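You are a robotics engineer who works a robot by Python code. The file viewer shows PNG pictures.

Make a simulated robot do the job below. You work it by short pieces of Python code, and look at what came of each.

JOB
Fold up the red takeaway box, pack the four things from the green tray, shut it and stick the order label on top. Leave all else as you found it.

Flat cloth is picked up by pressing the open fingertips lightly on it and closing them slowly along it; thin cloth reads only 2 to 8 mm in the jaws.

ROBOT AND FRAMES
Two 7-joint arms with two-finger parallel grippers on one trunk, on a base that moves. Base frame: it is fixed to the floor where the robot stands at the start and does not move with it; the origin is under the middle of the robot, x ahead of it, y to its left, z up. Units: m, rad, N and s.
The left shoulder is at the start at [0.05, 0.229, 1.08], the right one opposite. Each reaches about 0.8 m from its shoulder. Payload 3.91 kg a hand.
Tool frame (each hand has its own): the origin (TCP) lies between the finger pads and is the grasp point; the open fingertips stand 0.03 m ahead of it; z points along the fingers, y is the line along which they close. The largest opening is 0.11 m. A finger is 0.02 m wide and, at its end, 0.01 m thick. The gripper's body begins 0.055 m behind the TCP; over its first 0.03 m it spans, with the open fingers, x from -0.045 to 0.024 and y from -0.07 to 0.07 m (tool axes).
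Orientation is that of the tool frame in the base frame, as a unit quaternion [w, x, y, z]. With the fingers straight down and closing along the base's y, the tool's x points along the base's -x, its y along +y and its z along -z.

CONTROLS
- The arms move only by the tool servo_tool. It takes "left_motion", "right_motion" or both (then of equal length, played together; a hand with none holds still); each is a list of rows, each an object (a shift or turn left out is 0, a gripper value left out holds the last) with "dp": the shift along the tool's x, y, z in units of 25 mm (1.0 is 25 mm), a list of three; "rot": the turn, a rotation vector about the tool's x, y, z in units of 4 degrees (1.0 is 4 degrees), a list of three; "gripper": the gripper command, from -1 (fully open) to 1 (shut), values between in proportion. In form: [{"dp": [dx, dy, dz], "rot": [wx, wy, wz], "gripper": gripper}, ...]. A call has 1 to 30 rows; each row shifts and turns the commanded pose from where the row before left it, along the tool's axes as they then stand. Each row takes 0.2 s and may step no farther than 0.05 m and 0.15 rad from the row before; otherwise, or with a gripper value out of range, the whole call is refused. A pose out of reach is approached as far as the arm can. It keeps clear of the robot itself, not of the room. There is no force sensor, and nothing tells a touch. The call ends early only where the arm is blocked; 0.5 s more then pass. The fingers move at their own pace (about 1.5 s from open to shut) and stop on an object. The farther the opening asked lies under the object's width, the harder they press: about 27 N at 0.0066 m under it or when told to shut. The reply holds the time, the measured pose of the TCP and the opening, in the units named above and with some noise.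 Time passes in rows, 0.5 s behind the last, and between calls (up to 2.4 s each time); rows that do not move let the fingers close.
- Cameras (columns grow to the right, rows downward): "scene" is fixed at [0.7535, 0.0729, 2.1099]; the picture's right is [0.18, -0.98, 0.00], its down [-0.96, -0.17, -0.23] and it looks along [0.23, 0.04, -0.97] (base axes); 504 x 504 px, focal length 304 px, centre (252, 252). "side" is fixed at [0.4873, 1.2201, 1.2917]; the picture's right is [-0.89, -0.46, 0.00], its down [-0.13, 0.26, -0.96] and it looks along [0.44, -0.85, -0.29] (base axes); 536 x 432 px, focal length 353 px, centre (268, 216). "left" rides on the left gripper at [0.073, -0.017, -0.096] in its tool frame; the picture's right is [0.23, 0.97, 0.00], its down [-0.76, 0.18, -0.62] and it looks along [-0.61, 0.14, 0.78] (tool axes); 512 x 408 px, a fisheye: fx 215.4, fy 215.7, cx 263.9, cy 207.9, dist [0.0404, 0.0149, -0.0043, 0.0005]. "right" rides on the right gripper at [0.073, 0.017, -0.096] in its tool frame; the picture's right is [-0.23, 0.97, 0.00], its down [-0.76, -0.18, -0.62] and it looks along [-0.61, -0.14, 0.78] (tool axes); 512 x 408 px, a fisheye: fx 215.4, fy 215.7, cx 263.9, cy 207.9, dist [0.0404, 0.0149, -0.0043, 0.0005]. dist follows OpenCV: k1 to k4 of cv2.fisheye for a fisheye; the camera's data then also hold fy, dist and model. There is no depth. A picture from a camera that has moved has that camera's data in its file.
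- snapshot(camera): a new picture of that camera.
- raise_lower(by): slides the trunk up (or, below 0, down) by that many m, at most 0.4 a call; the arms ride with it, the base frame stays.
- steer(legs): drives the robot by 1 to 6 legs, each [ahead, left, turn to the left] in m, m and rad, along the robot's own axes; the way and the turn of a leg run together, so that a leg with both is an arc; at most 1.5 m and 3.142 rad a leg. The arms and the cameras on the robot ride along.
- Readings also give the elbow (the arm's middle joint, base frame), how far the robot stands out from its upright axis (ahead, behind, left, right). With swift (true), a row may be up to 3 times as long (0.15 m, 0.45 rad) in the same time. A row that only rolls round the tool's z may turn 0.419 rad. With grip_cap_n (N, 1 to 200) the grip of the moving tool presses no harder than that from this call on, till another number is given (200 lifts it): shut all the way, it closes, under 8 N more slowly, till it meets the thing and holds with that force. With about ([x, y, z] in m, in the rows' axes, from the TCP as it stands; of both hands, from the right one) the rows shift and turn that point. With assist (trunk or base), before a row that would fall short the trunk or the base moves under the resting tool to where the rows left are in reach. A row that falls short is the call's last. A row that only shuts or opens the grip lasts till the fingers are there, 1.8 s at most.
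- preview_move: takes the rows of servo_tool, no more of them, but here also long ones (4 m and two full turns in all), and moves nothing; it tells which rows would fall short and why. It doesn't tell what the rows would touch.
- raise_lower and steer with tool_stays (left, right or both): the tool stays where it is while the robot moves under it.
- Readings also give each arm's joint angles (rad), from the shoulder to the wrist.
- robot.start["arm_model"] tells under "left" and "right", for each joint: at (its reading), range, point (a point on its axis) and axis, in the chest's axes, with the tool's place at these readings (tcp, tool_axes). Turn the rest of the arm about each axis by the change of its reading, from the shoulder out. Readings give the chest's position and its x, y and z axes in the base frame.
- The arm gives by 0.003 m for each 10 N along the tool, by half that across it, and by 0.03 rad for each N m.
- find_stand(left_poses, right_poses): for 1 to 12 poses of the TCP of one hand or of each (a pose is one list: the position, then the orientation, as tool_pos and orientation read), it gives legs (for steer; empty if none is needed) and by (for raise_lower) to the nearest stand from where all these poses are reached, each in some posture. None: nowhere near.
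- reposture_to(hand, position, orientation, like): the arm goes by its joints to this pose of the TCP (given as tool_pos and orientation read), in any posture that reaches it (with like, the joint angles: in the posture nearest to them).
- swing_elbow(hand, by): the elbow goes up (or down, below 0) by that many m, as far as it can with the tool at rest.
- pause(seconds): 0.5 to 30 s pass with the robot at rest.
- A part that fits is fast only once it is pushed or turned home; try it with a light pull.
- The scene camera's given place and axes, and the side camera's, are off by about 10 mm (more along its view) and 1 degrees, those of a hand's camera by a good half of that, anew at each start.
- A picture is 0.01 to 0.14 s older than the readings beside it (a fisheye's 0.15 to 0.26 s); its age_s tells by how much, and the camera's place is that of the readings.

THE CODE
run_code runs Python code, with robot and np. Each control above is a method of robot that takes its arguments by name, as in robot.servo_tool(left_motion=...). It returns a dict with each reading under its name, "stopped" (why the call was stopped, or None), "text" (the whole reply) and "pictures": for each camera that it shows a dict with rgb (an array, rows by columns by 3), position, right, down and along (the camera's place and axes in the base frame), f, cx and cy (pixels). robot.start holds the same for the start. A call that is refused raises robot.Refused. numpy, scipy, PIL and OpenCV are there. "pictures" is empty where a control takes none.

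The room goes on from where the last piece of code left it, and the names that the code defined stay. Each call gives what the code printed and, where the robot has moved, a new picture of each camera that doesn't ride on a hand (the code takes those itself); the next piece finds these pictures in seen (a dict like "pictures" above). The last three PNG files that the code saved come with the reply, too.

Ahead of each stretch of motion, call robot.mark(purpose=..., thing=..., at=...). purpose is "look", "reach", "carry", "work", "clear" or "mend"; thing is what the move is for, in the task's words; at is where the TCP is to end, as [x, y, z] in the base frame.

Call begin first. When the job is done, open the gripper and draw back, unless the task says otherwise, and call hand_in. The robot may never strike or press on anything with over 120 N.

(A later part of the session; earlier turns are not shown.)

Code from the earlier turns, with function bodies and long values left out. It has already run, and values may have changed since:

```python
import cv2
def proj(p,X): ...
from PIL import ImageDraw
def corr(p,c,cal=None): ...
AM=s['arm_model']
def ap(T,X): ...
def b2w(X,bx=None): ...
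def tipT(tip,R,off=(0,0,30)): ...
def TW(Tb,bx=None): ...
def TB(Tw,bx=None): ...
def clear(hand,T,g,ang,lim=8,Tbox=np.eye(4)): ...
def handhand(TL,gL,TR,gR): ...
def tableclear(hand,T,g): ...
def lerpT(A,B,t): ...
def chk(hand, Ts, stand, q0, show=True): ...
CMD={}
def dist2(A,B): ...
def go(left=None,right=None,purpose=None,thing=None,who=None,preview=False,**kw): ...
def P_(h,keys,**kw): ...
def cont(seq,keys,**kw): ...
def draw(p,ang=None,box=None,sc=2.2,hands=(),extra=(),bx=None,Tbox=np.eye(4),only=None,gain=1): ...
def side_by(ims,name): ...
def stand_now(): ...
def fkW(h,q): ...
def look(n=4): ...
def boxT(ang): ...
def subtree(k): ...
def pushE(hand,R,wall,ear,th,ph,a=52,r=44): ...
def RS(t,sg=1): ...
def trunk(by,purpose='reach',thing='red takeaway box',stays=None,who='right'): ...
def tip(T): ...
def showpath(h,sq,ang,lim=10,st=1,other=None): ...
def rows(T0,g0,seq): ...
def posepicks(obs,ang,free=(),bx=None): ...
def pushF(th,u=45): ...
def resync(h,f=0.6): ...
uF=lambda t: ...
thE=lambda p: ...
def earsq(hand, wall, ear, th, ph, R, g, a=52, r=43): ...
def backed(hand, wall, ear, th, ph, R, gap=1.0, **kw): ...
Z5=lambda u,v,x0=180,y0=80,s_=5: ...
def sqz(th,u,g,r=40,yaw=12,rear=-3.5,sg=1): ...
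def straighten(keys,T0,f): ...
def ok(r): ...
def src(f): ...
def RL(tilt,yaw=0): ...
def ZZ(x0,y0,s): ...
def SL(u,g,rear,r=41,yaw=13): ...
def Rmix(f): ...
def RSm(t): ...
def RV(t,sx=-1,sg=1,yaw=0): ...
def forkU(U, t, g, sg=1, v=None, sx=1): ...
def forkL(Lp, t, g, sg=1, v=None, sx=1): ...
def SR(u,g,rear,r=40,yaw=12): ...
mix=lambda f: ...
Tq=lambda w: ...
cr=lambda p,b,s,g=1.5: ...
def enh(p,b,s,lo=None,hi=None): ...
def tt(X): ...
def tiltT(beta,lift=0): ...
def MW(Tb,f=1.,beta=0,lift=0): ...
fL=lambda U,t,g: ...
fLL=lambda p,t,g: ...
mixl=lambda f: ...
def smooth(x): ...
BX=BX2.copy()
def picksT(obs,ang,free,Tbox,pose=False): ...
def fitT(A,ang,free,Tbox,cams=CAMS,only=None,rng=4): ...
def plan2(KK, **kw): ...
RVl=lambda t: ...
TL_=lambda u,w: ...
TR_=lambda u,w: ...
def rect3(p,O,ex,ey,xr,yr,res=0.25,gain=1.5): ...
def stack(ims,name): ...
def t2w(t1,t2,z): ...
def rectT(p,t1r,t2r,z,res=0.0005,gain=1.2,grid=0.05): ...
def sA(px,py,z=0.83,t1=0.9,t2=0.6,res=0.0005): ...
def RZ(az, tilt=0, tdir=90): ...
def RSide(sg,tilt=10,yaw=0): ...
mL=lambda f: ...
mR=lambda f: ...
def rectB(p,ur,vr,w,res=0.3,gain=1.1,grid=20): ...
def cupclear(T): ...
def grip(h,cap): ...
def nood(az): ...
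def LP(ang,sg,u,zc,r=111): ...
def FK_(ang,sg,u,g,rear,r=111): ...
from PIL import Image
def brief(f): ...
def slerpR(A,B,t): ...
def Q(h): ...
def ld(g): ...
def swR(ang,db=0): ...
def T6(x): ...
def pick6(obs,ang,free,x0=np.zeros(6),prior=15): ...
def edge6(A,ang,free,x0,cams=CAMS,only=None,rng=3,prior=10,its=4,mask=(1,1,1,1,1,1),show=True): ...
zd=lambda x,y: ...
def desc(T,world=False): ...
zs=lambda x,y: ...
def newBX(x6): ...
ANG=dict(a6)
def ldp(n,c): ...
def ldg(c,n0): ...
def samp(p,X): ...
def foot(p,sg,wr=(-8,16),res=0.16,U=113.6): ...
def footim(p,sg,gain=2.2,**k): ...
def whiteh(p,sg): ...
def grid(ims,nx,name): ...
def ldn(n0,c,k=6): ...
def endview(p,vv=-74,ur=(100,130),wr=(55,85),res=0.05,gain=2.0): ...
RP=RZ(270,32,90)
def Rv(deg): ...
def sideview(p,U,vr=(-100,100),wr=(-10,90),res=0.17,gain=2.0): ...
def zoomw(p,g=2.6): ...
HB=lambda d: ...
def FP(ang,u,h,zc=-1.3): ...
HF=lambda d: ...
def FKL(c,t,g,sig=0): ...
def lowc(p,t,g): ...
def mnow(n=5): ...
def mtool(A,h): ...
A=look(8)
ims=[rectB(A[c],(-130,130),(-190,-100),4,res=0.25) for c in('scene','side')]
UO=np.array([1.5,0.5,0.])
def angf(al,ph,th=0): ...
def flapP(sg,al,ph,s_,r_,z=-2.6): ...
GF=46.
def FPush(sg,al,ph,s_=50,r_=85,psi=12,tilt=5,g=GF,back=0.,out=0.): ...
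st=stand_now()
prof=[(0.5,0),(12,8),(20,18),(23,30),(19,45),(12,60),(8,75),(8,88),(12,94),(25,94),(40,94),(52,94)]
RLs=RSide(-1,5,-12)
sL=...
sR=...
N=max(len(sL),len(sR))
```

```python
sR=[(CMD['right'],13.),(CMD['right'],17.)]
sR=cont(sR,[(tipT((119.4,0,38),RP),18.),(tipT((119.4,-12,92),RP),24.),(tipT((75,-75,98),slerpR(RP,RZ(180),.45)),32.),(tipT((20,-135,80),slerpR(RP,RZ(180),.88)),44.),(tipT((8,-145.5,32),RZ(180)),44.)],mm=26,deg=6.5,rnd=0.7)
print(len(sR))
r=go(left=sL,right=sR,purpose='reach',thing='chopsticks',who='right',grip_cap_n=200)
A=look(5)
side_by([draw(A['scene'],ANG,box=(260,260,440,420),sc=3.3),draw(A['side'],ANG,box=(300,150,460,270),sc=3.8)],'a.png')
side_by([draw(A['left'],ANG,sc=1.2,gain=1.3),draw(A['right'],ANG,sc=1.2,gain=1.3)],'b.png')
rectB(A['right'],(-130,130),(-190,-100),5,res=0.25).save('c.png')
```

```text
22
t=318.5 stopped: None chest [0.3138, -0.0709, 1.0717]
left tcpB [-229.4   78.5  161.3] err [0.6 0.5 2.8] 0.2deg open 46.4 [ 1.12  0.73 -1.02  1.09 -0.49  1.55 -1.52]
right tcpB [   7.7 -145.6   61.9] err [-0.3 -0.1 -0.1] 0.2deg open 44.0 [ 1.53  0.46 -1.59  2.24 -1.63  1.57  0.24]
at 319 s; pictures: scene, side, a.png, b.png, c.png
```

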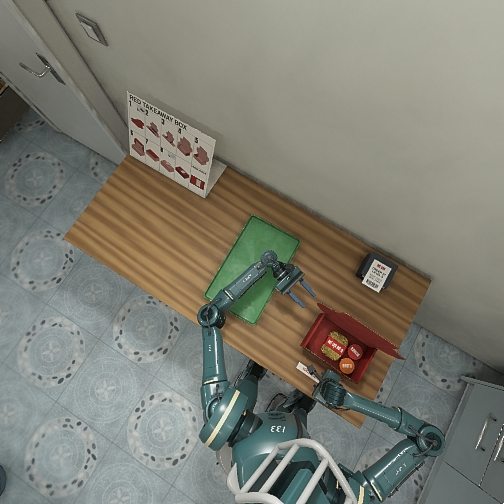

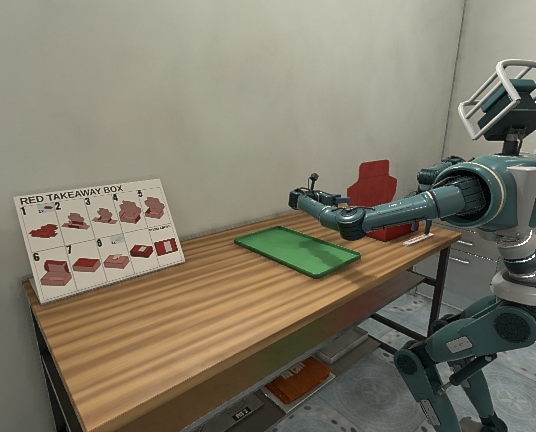

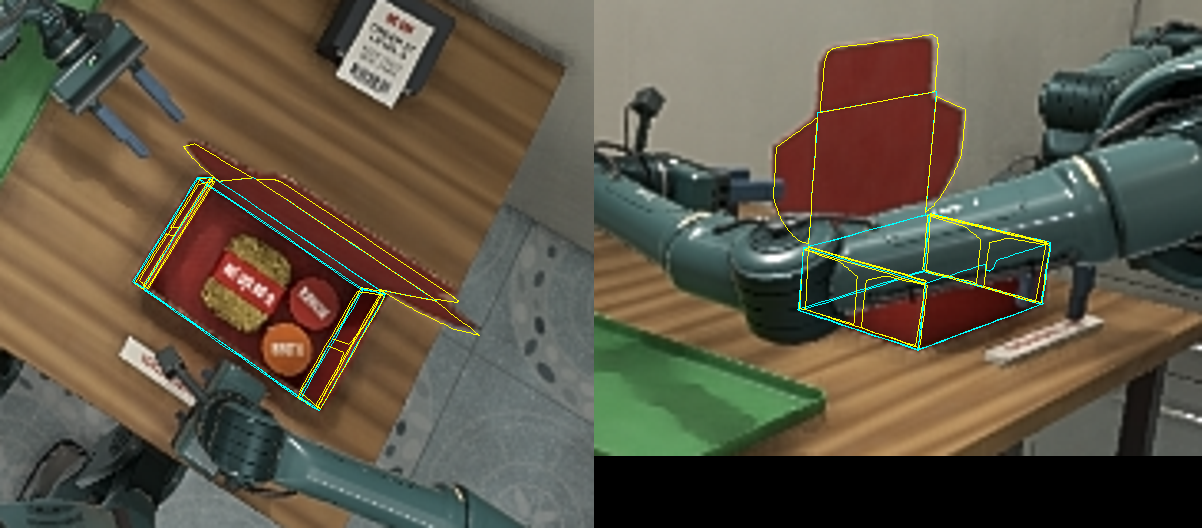

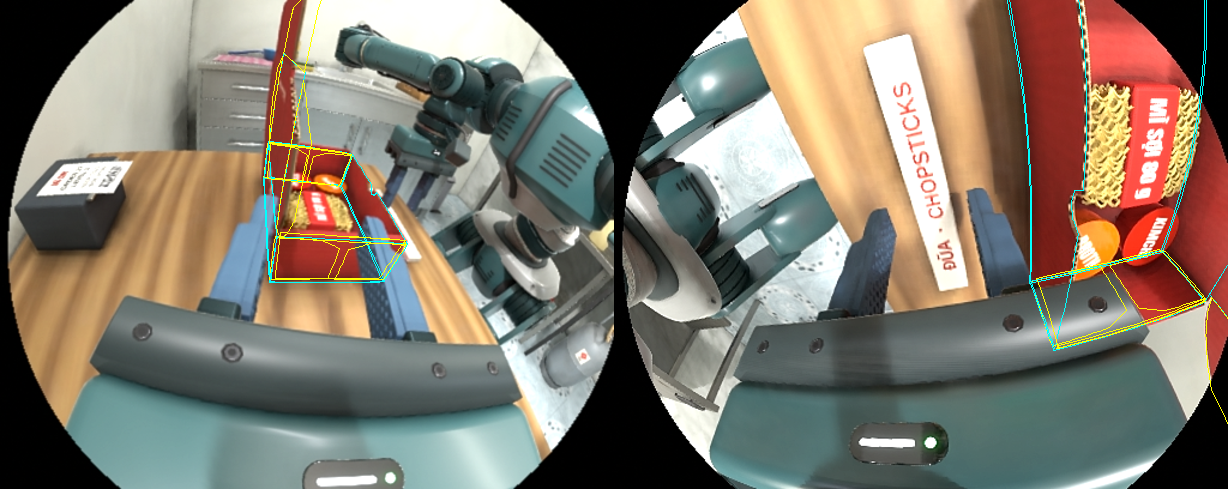

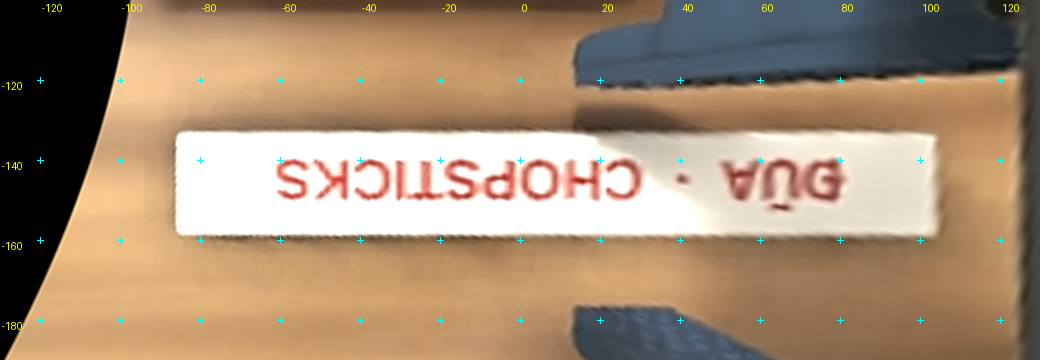

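```python
side_by([cr(A['right'],(360,150,512,300),4,1.8),cr(A['left'],(210,105,350,250),4.1,1.8)],'a.png')
side_by([rectB(A['scene'],(-135,135),(-95,95),28,res=0.45,gain=1.7),rectB(A['right'],(-135,135),(-95,95),28,res=0.45,gain=1.2)],'b.png')
side_by([rectB(A['left'],(-135,135),(-95,95),28,res=0.45,gain=1.2)],'c.png')
```

```text
at 319 s; pictures: a.png, b.png, c.png
```

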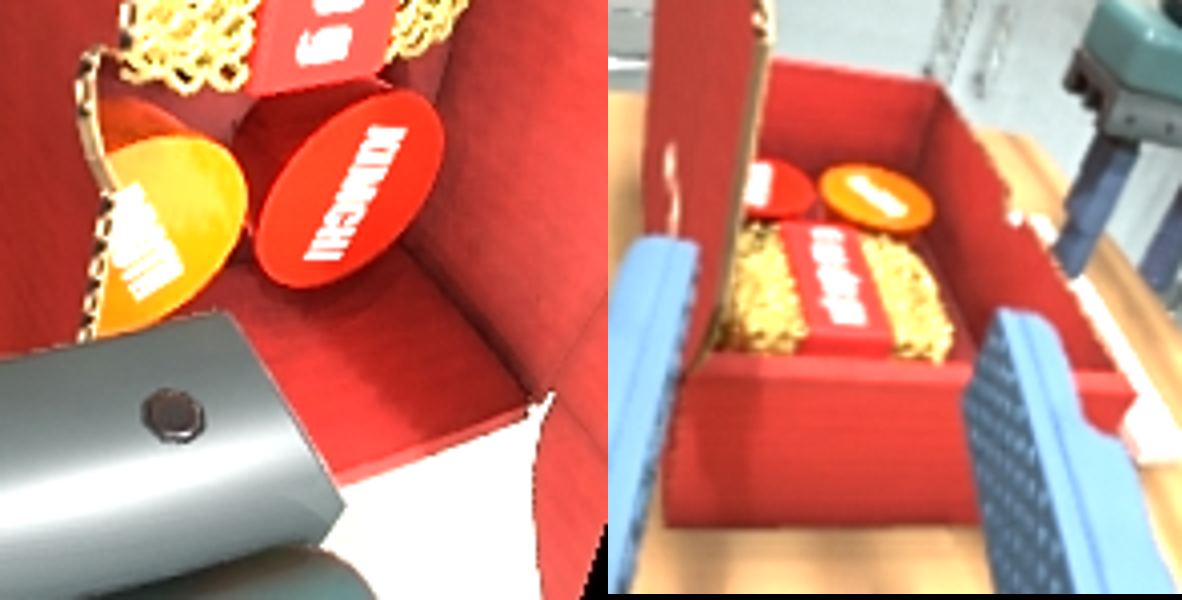

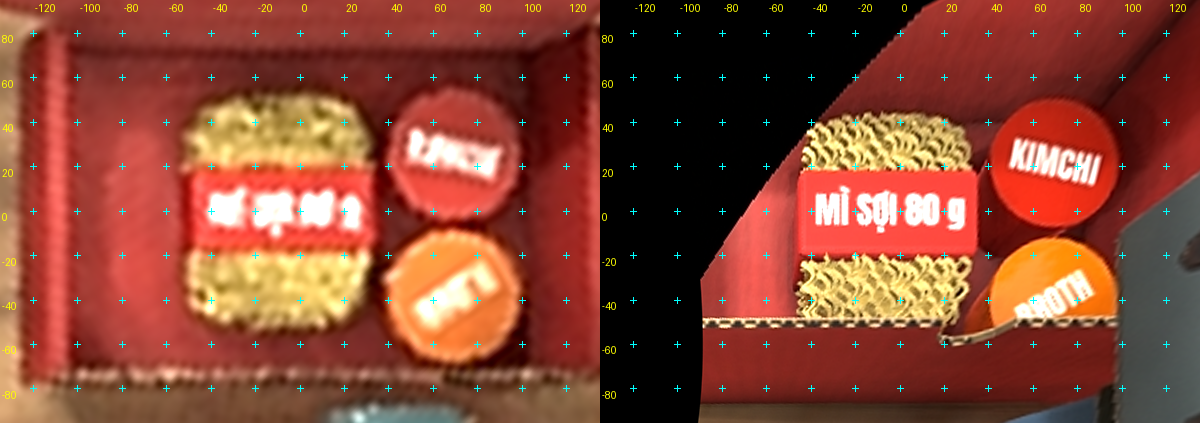

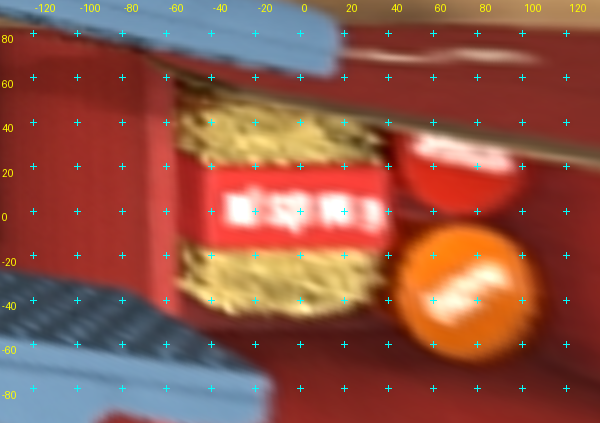

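```python
R0=RZ(180)
sq=P_('right',[(tipT((8.5,-145.8,-0.6),R0),38.)],mm=14)
r=go(right=sq,purpose='reach',thing='chopsticks')
r=go(right=[(CMD['right'],0.)],grip_cap_n=18)
assert 0.021<r['right_opening']<0.028
sq=P_('right',[(tipT((8.5,-143,70),R0),0.),(tipT((6,-118,97),R0),0.),(tipT((3,-45,97),R0),0.),(tipT((1,-22,72),R0),0.),(tipT((1,-20,48),R0),0.,.7)],mm=26,rnd=0.7)
r=go(right=sq,purpose='carry',thing='chopsticks')
A=look(4)
side_by([draw(A['right'],ANG,sc=1.2,gain=1.3),draw(A['left'],ANG,box=(180,80,380,280),sc=2.4,gain=1.3)],'a.png')
side_by([rectB(A['scene'],(-135,135),(-95,95),55,res=0.45,gain=1.7),rectB(A['right'],(-135,135),(-95,95),55,res=0.45,gain=1.2)],'b.png')
```

```text
t=320.3 stopped: None chest [0.3139, -0.0709, 1.0717]
left tcpB [-229.5   78.5  161.1] err [0.5 0.5 2.6] 0.1deg open 46.4 [ 1.12  0.73 -1.02  1.09 -0.49  1.55 -1.52]
right tcpB [   9.5 -146.1   30.3] err [ 1.  -0.3  0.9] 0.2deg open 37.9 [ 1.47  0.46 -1.65  2.23 -1.73  1.53  0.24]
t=321.4 stopped: None chest [0.3139, -0.0709, 1.0717]
left tcpB [-229.3   78.4  161.1] err [0.7 0.4 2.6] 0.1deg open 46.4 [ 1.12  0.73 -1.02  1.09 -0.49  1.55 -1.52]
right tcpB [   9.5 -146.1   30.3] err [ 1.  -0.3  0.9] 0.2deg open 24.8 [ 1.47  0.46 -1.65  2.24 -1.73  1.53  0.24]
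t=324.3 stopped: None chest [0.3139, -0.07, 1.0721]
left tcpB [-229.5   78.5  161.1] err [0.5 0.5 2.6] 0.1deg open 46.4 [ 1.11  0.73 -1.02  1.09 -0.49  1.55 -1.53]
right tcpB [  1.  -20.4  80.4] err [ 0.  -0.4  2.4] 0.3deg open 24.8 [ 1.55  0.43 -1.54  1.81 -1.59  1.59 -0.16]
at 324 s; pictures: scene, side, a.png, b.png
```

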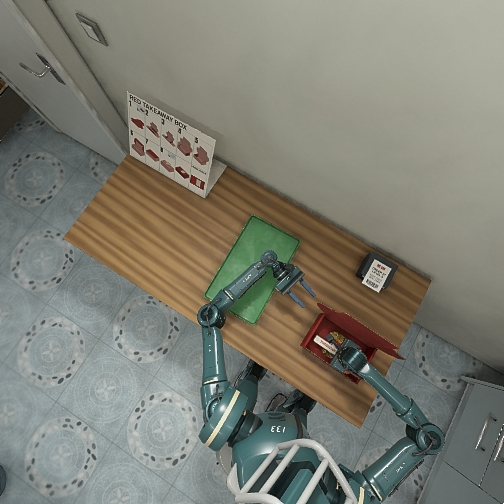

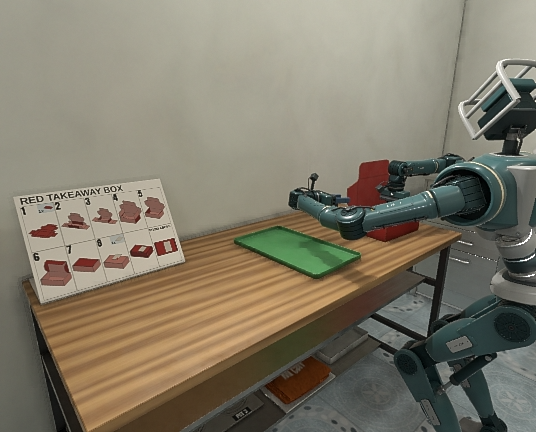

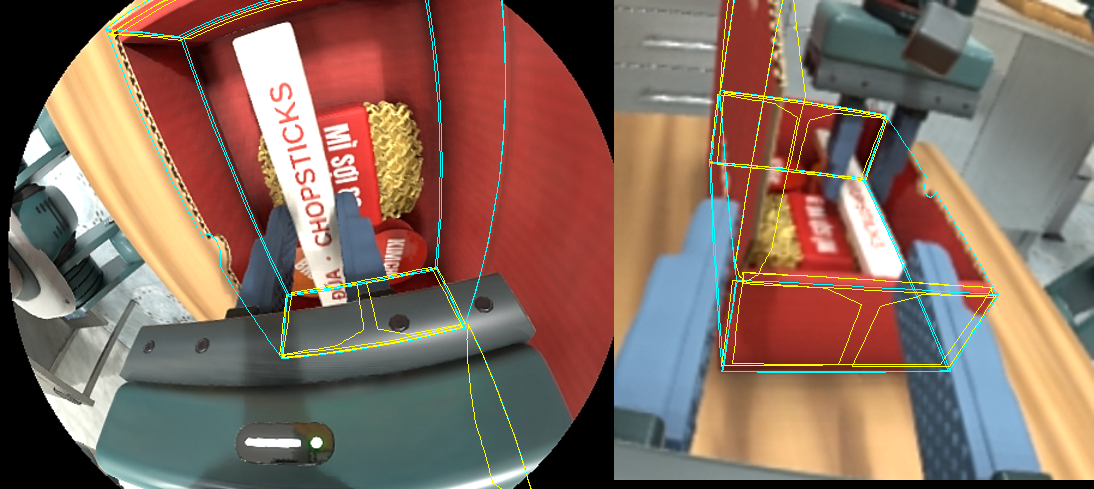

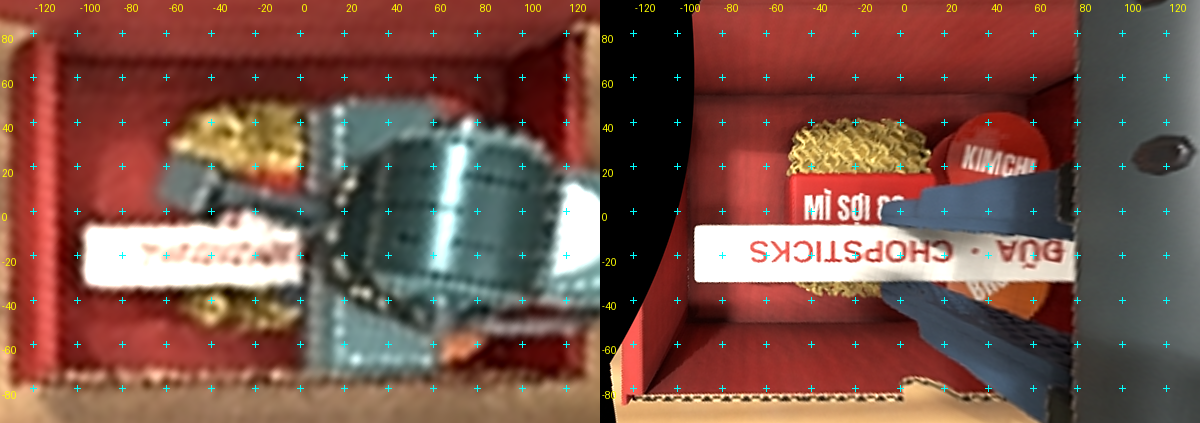

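```python
sq=P_('right',[(tipT((1,-19.5,30.3),R0),0.)],mm=9)
r=go(right=sq,purpose='carry',thing='chopsticks')
r=go(right=[(CMD['right'],40.)],grip_cap_n=200)
A=look(5)
side_by([cr(A['right'],(60,0,420,140),3.4,1.9)],'a.png')
side_by([draw(A['right'],ANG,box=(60,0,420,140),sc=3.4,gain=1.9)],'b.png')
side_by([draw(A['right'],ANG,sc=1.2,gain=1.3),draw(A['left'],None,box=(180,80,380,280),sc=2.4,gain=1.3)],'c.png')
```

```text
t=325.4 stopped: None chest [0.3139, -0.07, 1.0721]
left tcpB [-229.4   78.5  161.1] err [0.6 0.5 2.6] 0.1deg open 46.4 [ 1.11  0.73 -1.02  1.09 -0.49  1.55 -1.53]
right tcpB [  1.7 -19.9  63.4] err [ 0.7 -0.4  3.1] 0.2deg open 24.8 [ 1.52  0.43 -1.56  1.8  -1.62  1.57 -0.17]
t=326.2 stopped: None chest [0.3139, -0.07, 1.0721]
left tcpB [-229.4   78.5  161.1] err [0.6 0.5 2.6] 0.1deg open 46.4 [ 1.11  0.73 -1.02  1.09 -0.49  1.55 -1.53]
right tcpB [  1.7 -19.9  63.3] err [ 0.7 -0.4  3. ] 0.2deg open 39.8 [ 1.52  0.43 -1.56  1.8  -1.62  1.57 -0.17]
at 326 s; pictures: scene, side, a.png, b.png, c.png
```

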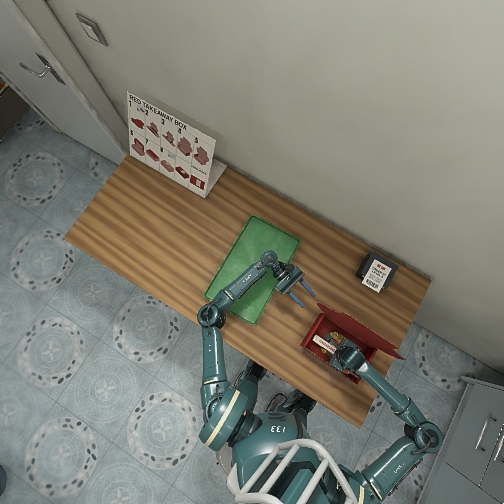

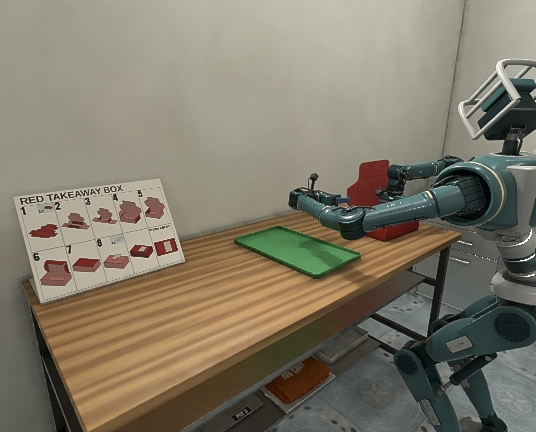

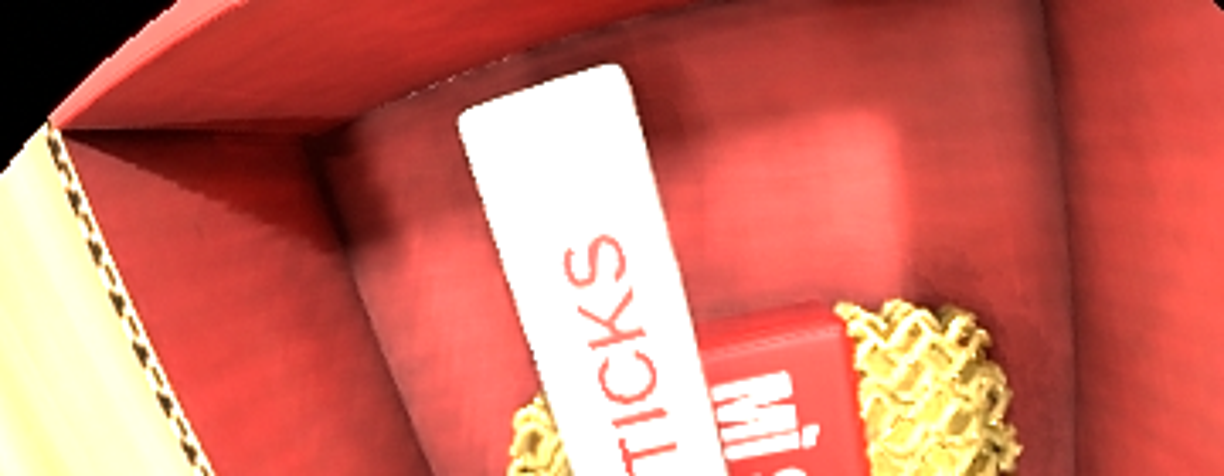

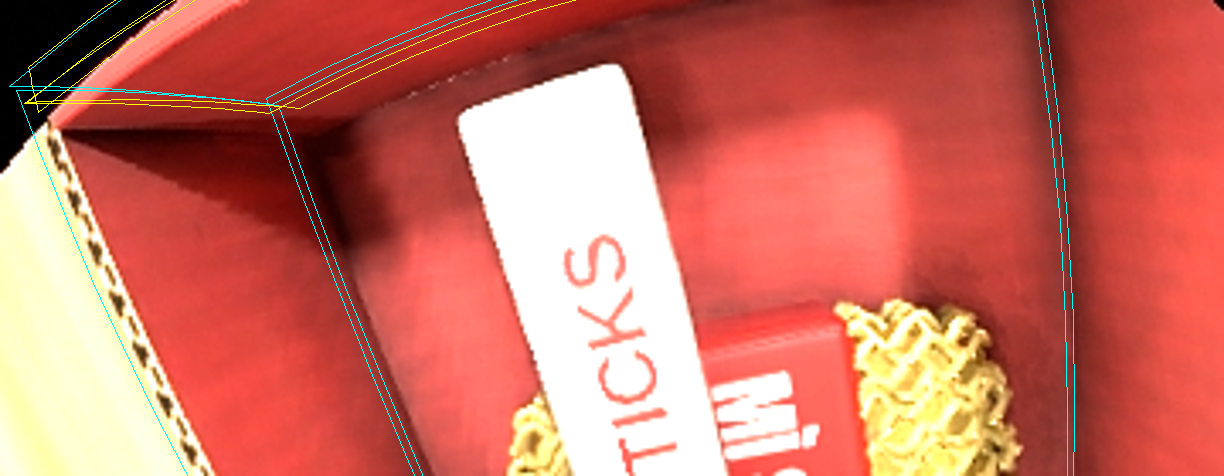

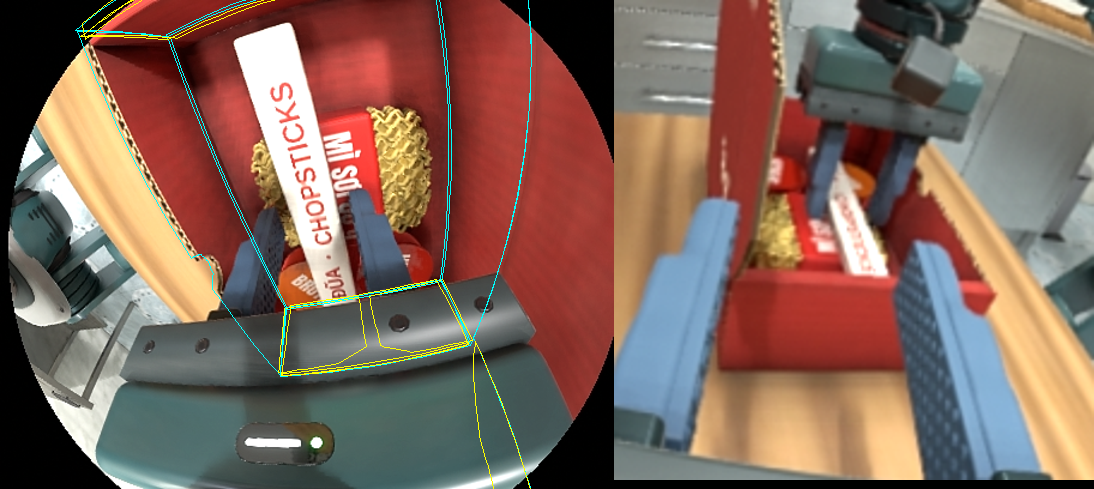

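```python
A=look(12)
ims=[rectB(A['right'],(-130,-80),(-90,40),w_,res=0.13,gain=2.0,grid=10) for w_ in(0,72)]
side_by(ims,'a.png')
```

```text
at 326 s; pictures: a.png
```

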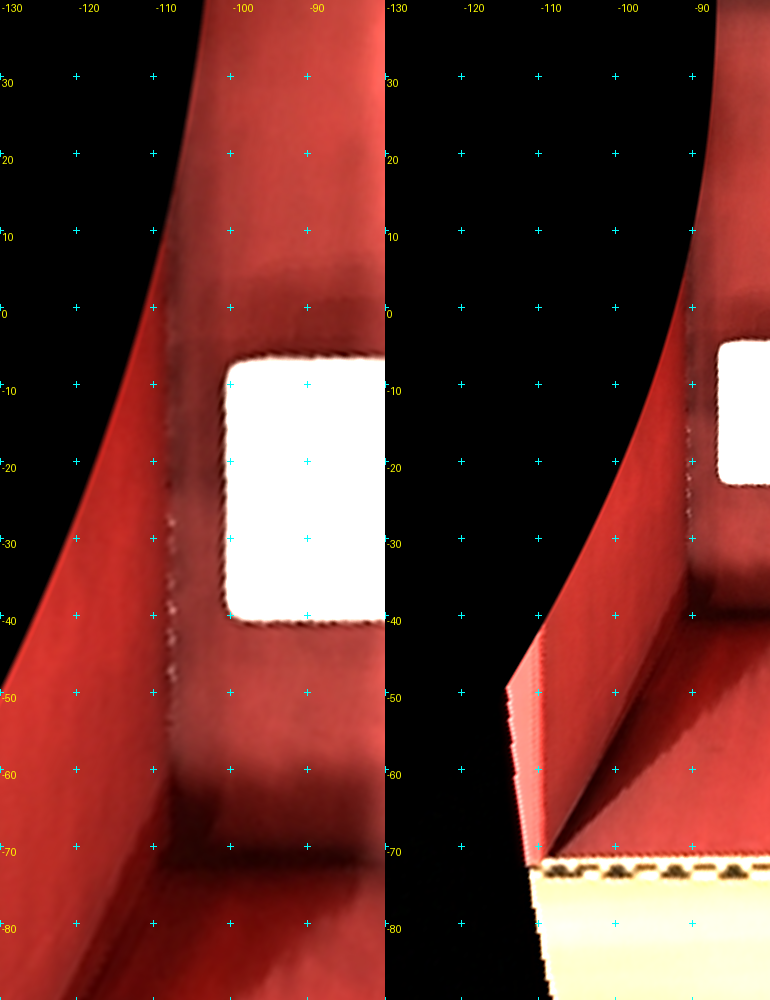

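```python
RRs=RSide(1,5,-12)
sR=P_('right',[(tipT((3,-20,85),R0),40.),(tipT((70,-18,108),slerpR(R0,RRs,.3)),GF),(tipT((165,-5,130),slerpR(R0,RRs,.6)),GF),(tipT((215,45,152),slerpR(R0,RRs,.88)),GF),(FPush(1,.5,0,out=38,back=12),GF)],mm=30,deg=7.5,rnd=0.7)
showpath('right',sR,ANG,lim=14)
r=go(right=sR,preview=True)
```

```text
[  1. -20.  44.] 40 {} tab 45.2 
[  3. -20.  68.] 40 {} tab 69.9 
[ 13. -20.  87.] 41 {} tab 87.5 
[ 31. -19.  94.] 43 {} tab 93.1 
[ 51. -19. 101.] 44 {} tab 98.3 
[ 71. -17. 108.] 46 {} tab 103.7 
[ 96. -14. 114.] 46 {} tab 108.5 
[122. -11. 120.] 46 {} tab 113.5 
[149.  -7. 126.] 46 {} tab 118.9 
[170.   2. 133.] 46 {} tab 124.8 
[186.  17. 139.] 46 {} tab 131.0 
[202.  32. 146.] 46 {} tab 137.6 
[210.  49. 152.] 46 {} tab 143.3 
[207.  64. 155.] 46 {} tab 146.1 
[204.  72. 156.] 46 {} tab 141.4 
15 rows; every row is in reach
at 326 s; pictures: scene, side
```

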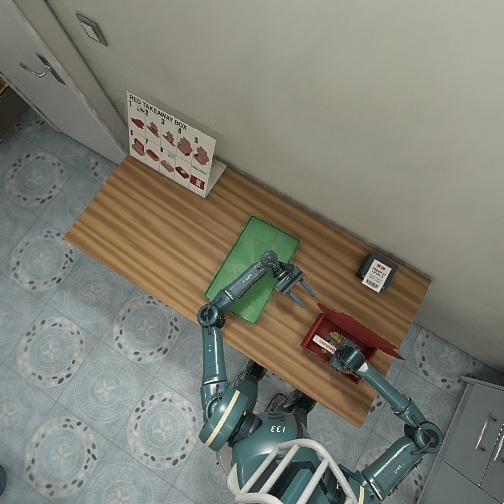

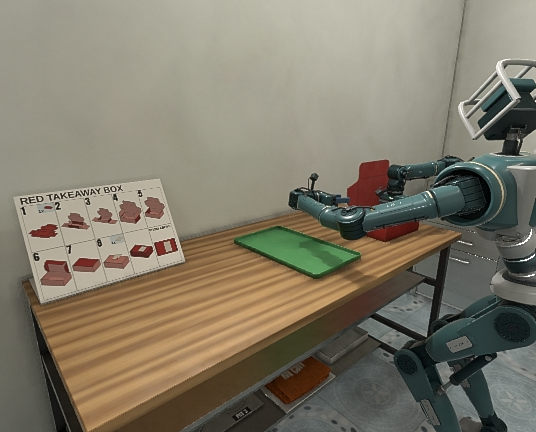

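```python
r=go(right=sR,purpose='reach',thing='right side flap of the lid')
A=look(8)
side_by([draw(A['scene'],ANG,box=(260,260,440,420),sc=3.3),draw(A['side'],ANG,box=(300,150,460,270),sc=3.8)],'a.png')
side_by([draw(A['left'],ANG,box=(170,0,370,260),sc=3,gain=1.3),draw(A['right'],ANG,box=(150,0,350,260),sc=3,gain=1.3)],'b.png')
```

```text
t=329.6 stopped: None chest [0.3137, -0.0701, 1.0745]
left tcpB [-229.3   78.4  161.1] err [0.7 0.4 2.6] 0.1deg open 46.4 [ 1.11  0.73 -1.02  1.09 -0.49  1.55 -1.53]
right tcpB [234.1  78.4 161.4] err [1.1 0.4 2.9] 0.2deg open 45.7 [ 1.11  0.87 -1.01  0.97 -0.44  1.74 -1.59]
at 330 s; pictures: scene, side, a.png, b.png
```

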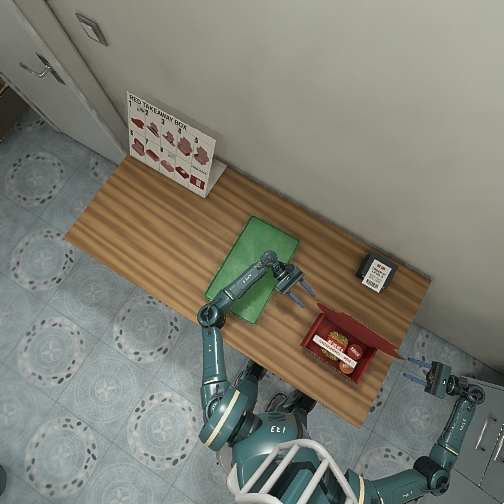

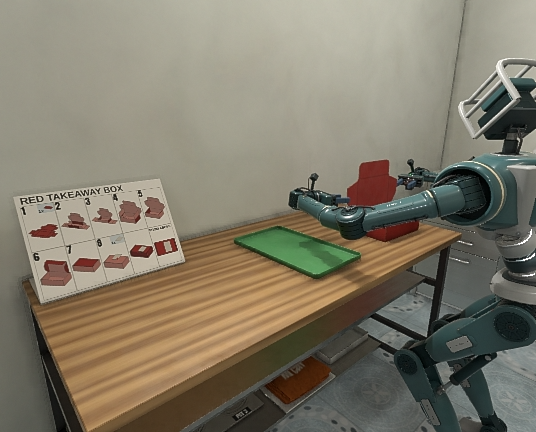

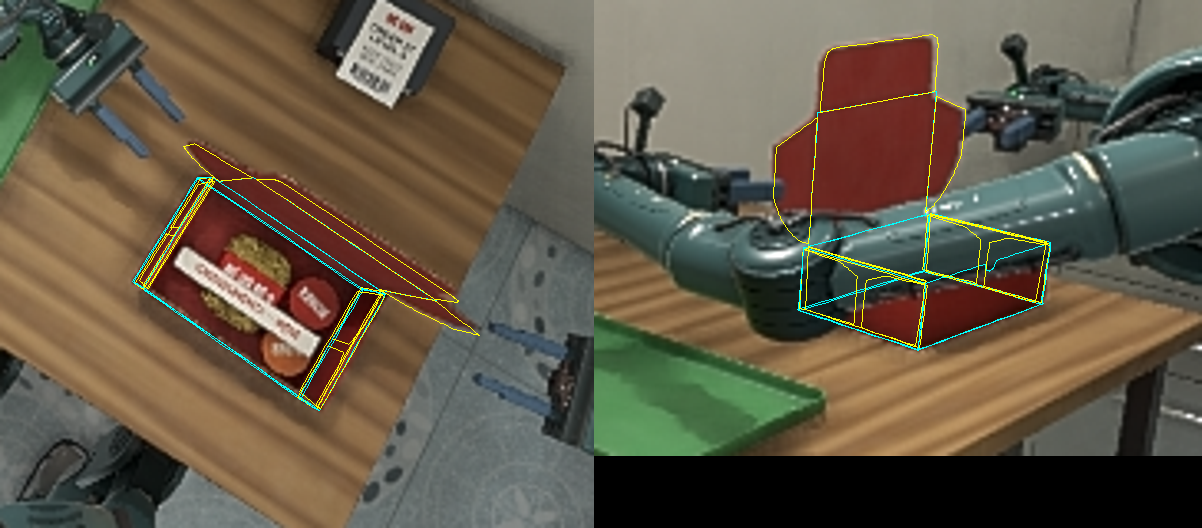

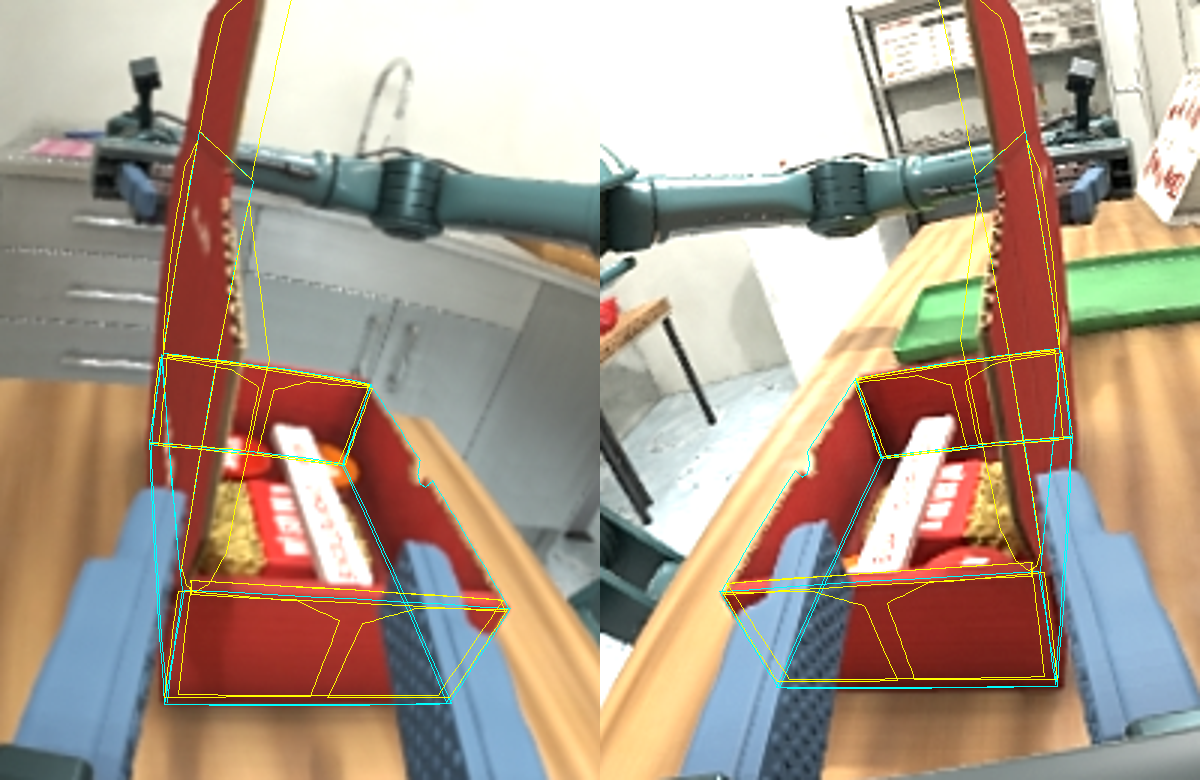

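```python
a0=dict(ANG); a0.update(B=87.5,lid=0)
try:
    out=edge6(A,a0,['B','lid','F'],np.array([1.5,1.5,0,0,0,0.]),mask=(1,1,0,0,0,1))
    print(out)
except Exception as e:
    import traceback; traceback.print_exc()
```

```text
[401, 124, 336, 259] rms 1.51 [-0.1  4.5  0.   0.   0.  -0.2] {'B': 86.4, 'lid': 2.5, 'F': 89.7}
(array([-0.1158,  4.5299,  0.    ,  0.    ,  0.    , -0.1915]), {'B': 86.4, 'eBR': 90, 'lid': 2.5, 'F': 89.7, 'eFR': 90, 'eFL': 90, 'eBL': 90, 'oR': 90, 'sR': 80, 'iR': 100, 'oL': 90, 'sL': 80, 'iL': 100, 'tuck': 0, 'dL': 0, 'dR': 0})
at 330 s; pictures: none, as the robot has not moved
```

```python
def planeim(p,o,e1,e2,r1,r2,res=0.3,gain=1.3,grid=10,ang=None,Tbox=np.eye(4),only=None):
    q=corr(p,p['name']); a=np.arange(r1[0],r1[1],res); b=np.arange(r2[1],r2[0],-res)
    X=np.array(o,float)+a[None,:,None]*np.array(e1,float)+b[:,None,None]*np.array(e2,float)
    uv=proj(q,b2w(X.reshape(-1,3))).reshape(len(b),len(a),2).astype(np.float32)
    im=cv2.remap(np.clip(p['rgb']*float(gain),0,255).astype(np.uint8),uv[...,0],uv[...,1],cv2.INTER_CUBIC)
    I=Image.fromarray(im); d=ImageDraw.Draw(I)
    for x in range(int(np.ceil(r1[0]/grid))*grid,int(r1[1]),grid):
        if x%(2*grid)==0: d.text(((x-r1[0])/res-6,2),str(x),fill=(255,255,0))
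        for y in range(int(np.ceil(r2[0]/grid))*grid,int(r2[1]),grid):
            px,py=(x-r1[0])/res,(r2[1]-y)/res; d.line([(px-2,py),(px+2,py)],fill=(0,255,255)); d.line([(px,py-2),(px,py+2)],fill=(0,255,255))
    for y in range(int(np.ceil(r2[0]/grid))*grid,int(r2[1]),grid):
        if y%(2*grid)==0: d.text((2,(r2[1]-y)/res-5),str(y),fill=(255,255,0))
    return I
side_by([planeim(A['left'],(-121,0,0),(0,1,0),(0,0,1),(-100,110),(-15,90),res=0.35),planeim(A['right'],(124,0,0),(0,1,0),(0,0,1),(-100,110),(-15,90),res=0.35)],'a.png')
side_by([planeim(A['left'],(-173.5,0,0),(0,1,0),(0,0,1),(40,130),(100,230),res=0.3),planeim(A['right'],(176.5,0,0),(0,1,0),(0,0,1),(40,130),(100,230),res=0.3),planeim(A['left'],(-104.5,0,0),(0,1,0),(0,0,1),(40,130),(170,300),res=0.3),planeim(A['right'],(107.5,0,0),(0,1,0),(0,0,1),(40,130),(170,300),res=0.3)],'b.png')
rectB(A['scene'],(-150,150),(-110,110),72,res=0.3,gain=1.7).save('c.png')
```

```text
at 330 s; pictures: a.png, b.png, c.png
```

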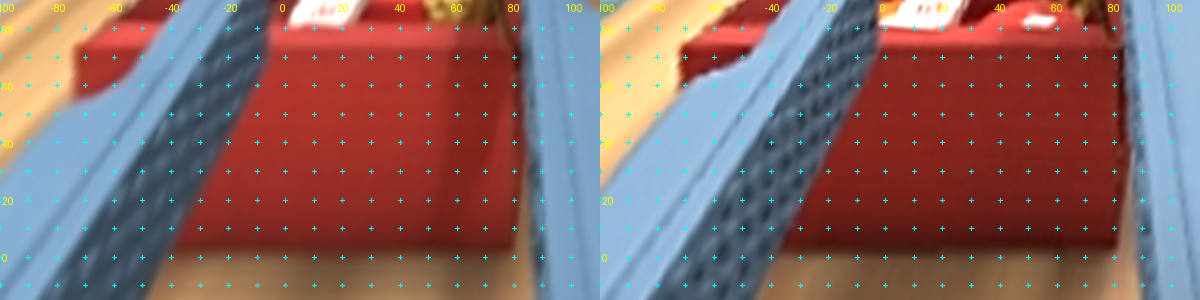

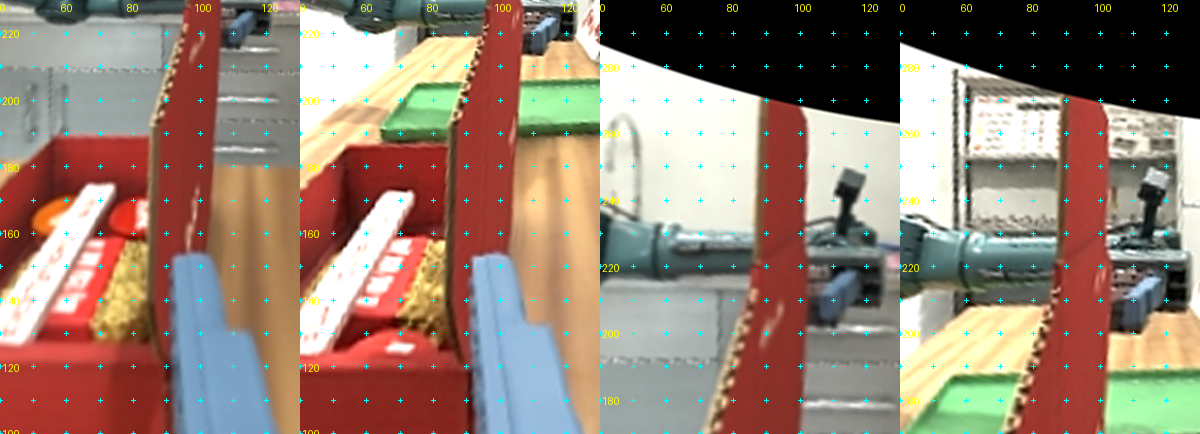

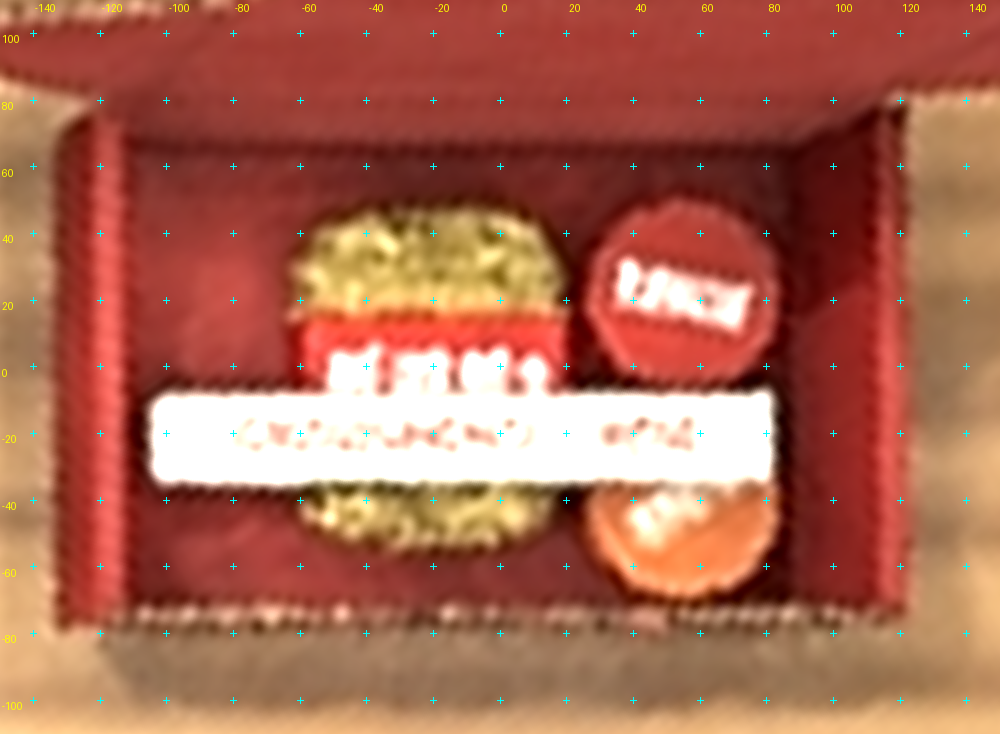

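```python
BX_2=list(BX)
o=b2w(np.array([[0.8,3.5,0]]))[0]
BX[0],BX[1]=o[0],o[1]
print(BX,b2w(np.array([[0,0,0.]])))
ANG.update(B=87.6,lid=0.8,F=89.5)
UO=np.array([-0.8,-0.4,-2.7])  # now: command offset that undoes the arms' steady error
prof1=[(0.8,0),(7,4),(13,9),(19,17),(22,26),(22,34)]
SQ={}
for h,sg in(('left',-1),('right',1)):
    sq=P_(h,[(FPush(sg,.8,0,out=6,back=7),GF),(FPush(sg,.8,0,out=0,back=1),GF,.7)]+[(FPush(sg,a,p),GF,.7) for a,p in prof1[1:]],mm=13,rnd=0.5)
    SQ[h]=sq; print(h,len(sq))
    for T,g in sq: print(np.round(ap(TB(T),[0,sg*g/2,30])[0],1),end=' ')
    print()
for a,p in prof1+[(19,45),(12,60),(8,75),(8,88),(12,94),(25,94),(40,94),(50,94)]:
    T=FPush(1,a,p); T[:3,3]-=UO
    print(a,p,np.round(flapP(1,a,p,50,85),1),clear('right',T,GF,angf(a,p),lim=9),tableclear('right',T,GF))
```

```text
[ 0.7018 -0.2852  0.8027 -0.4246] [[ 0.7018 -0.2852  0.8027]]
left 12
[-191.2   90.7  155.3] [-180.6   90.6  154.4] [-168.7   89.9  153.3] [-161.6   84.9  153. ] [-160.3   76.7  152.9] [-160.2   68.   152.2] [-159.9   59.4  150.7] [-159.3   51.   148.4] [-158.3   42.8  145.7] [-156.5   34.8  142.6] [-154.1   28.8  140.2] [-152.5   25.9  139.2] 
right 12
[192.5  90.7 155.4] [181.6  90.6 154.5] [169.1  90.3 153.4] [160.7  86.1 153.1] [158.7  78.  152.9] [158.6  69.1 152.3] [158.3  60.2 150.9] [157.7  51.6 148.6] [156.8  43.2 145.9] [155.   35.1 142.7] [152.6  28.8 140.3] [150.9  25.9 139.2] 
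0.8 0 [158.7  83.4 153.1] {'dR': 'f+:3'} 125.5
7 4 [158.7  70.7 152.7] {'dR': 'f+:2'} 125.0
13 9 [158.3  57.7 150.5] {'dR': 'f+:1'} 122.5
19 17 [156.9  42.6 145.8] {'dR': 'f+:1'} 117.4
22 26 [154.2  31.7 141.3] {'dR': 'f+:1'} 112.2
22 34 [150.9  25.9 139.2] {'dR': 'f+:1'} 109.4
19 45 [145.   22.4 139.8] {'dR': 'f+:2'} 108.8
12 60 [134.8  23.5 144.8] {'dR': 'f+:3'} 112.7
8 75 [122.9  23.7 148.1] {'dR': 'f+:2'} 115.7
8 88 [111.7  21.7 147.9] {'dR': 'f+:0'} 115.5
12 94 [106.5  16.3 143.6] {'dR': 'f+:-0'} 111.3
25 94 [106.5   0.9 127.4] {'dR': 'f+:-1'} 95.1
40 94 [106.5 -11.7 105. ] {'dR': 'f+:-1'} 72.6
50 94 [106.5 -16.7  88.6] {'iR': 'f-:9', 'dR': 'f+:-1'} 56.2
at 330 s; pictures: none, as the robot has not moved
```

```python
r=go(left=SQ['left'],right=SQ['right'],purpose='work',thing='side flaps of the lid',who='right')
def show4(A,a,lb=(170,0,430,260),rb=(90,0,350,260),sc=2.3,n=('a.png','b.png')):
    side_by([draw(A['scene'],a,box=(280,270,420,410),sc=4.2,gain=1.3),draw(A['side'],a,box=(320,145,450,255),sc=4.8,gain=1.3)],n[0])
    side_by([draw(A['left'],a,box=lb,sc=sc,gain=1.3),draw(A['right'],a,box=rb,sc=sc,gain=1.3)],n[1])
A=look(5)
show4(A,angf(22,34))
```

```text
t=332.3 stopped: None chest [0.3131, -0.0696, 1.0713]
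left tcpB [-184.6    9.1  143.8] err [ 1.9 -0.5  2. ] 0.2deg open 46.4 [ 0.95  0.87 -1.    1.51 -0.49  1.29 -1.5 ]
right tcpB [185.2   8.3 143.6] err [ 0.3 -1.3  1.8] 0.3deg open 45.9 [ 0.94  1.07 -1.01  1.45 -0.37  1.44 -1.61]
at 332 s; pictures: scene, side, a.png, b.png
```

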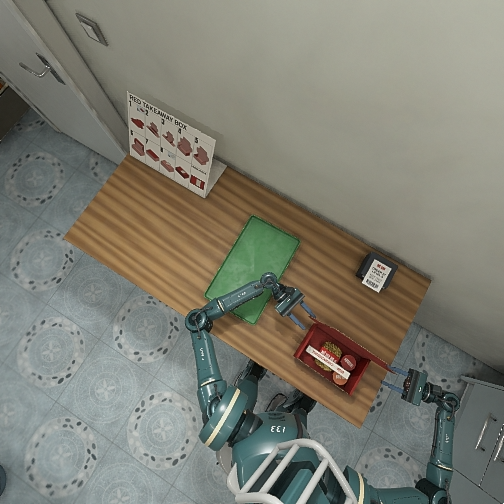

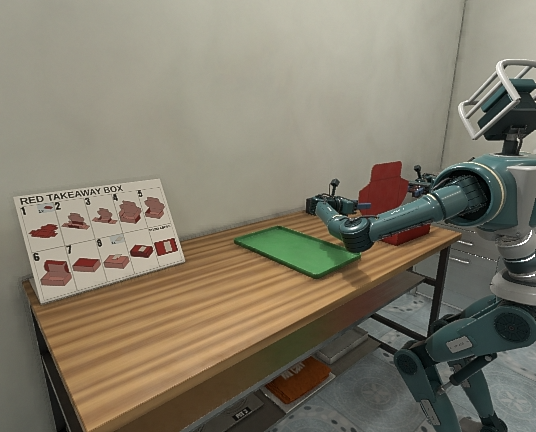

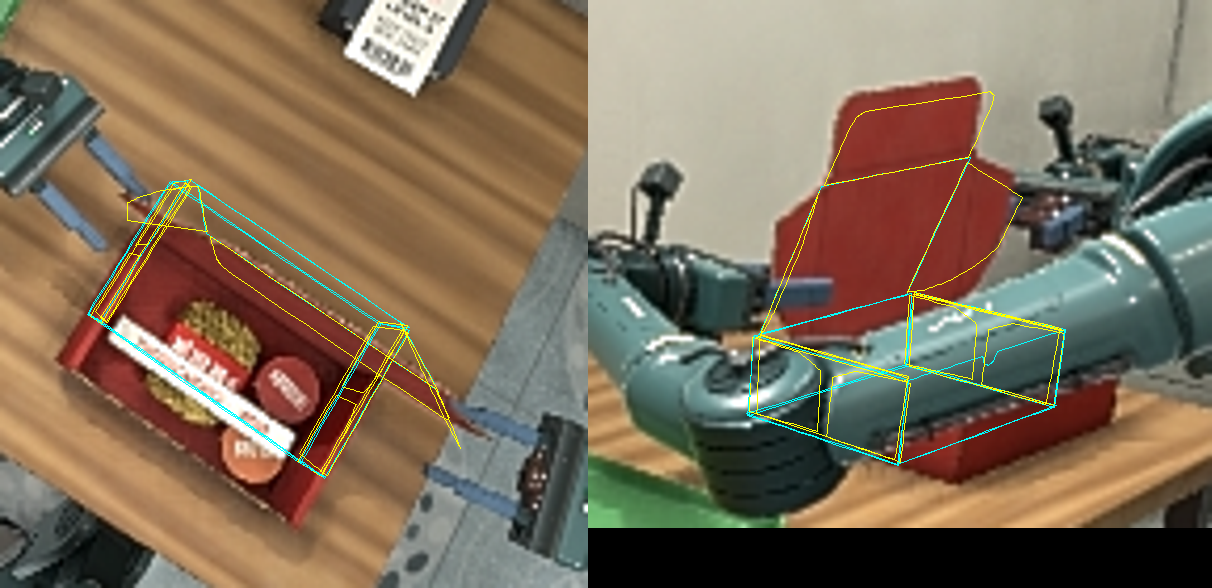

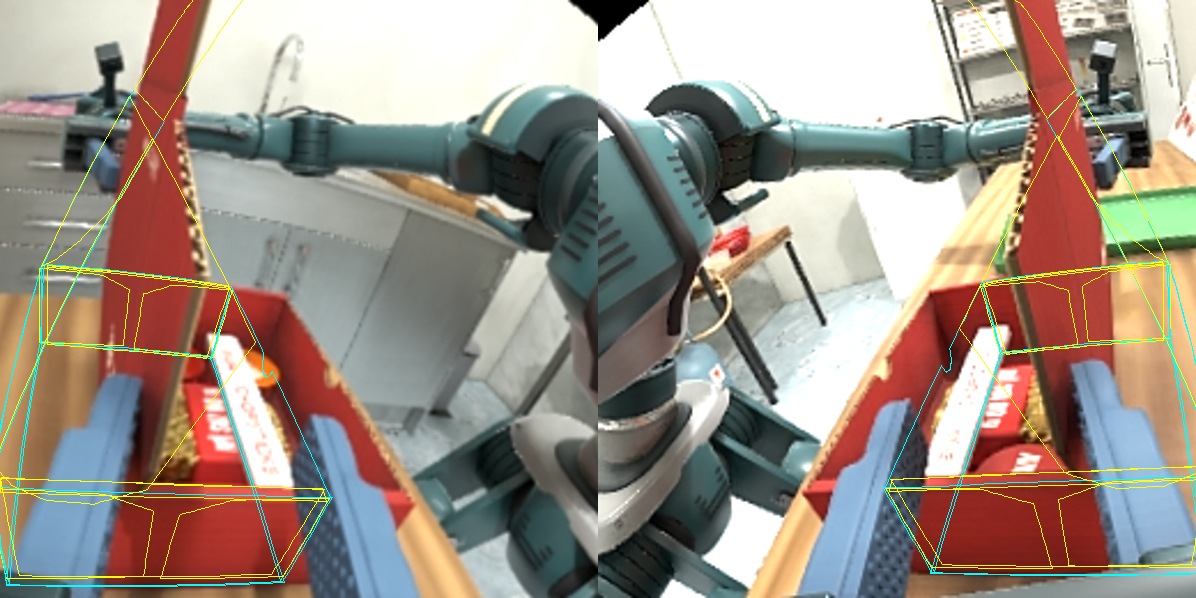

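```python
A=look(8)
side_by([planeim(A['left'],(-122,0,0),(0,1,0),(0,0,1),(-150,60),(-15,290),res=0.4),planeim(A['right'],(122,0,0),(0,1,0),(0,0,1),(-150,60),(-15,290),res=0.4)],'a.png')
side_by([planeim(A['left'],(-175,0,0),(0,1,0),(0,0,1),(-30,60),(100,230),res=0.3),planeim(A['right'],(175,0,0),(0,1,0),(0,0,1),(-30,60),(100,230),res=0.3),planeim(A['left'],(-107,0,0),(0,1,0),(0,0,1),(-30,60),(170,300),res=0.3),planeim(A['right'],(107,0,0),(0,1,0),(0,0,1),(-30,60),(170,300),res=0.3)],'b.png')
rectB(A['scene'],(-200,250),(-230,110),72,res=0.4,gain=1.7).save('c.png')
```

```text
at 332 s; pictures: a.png, b.png, c.png
```

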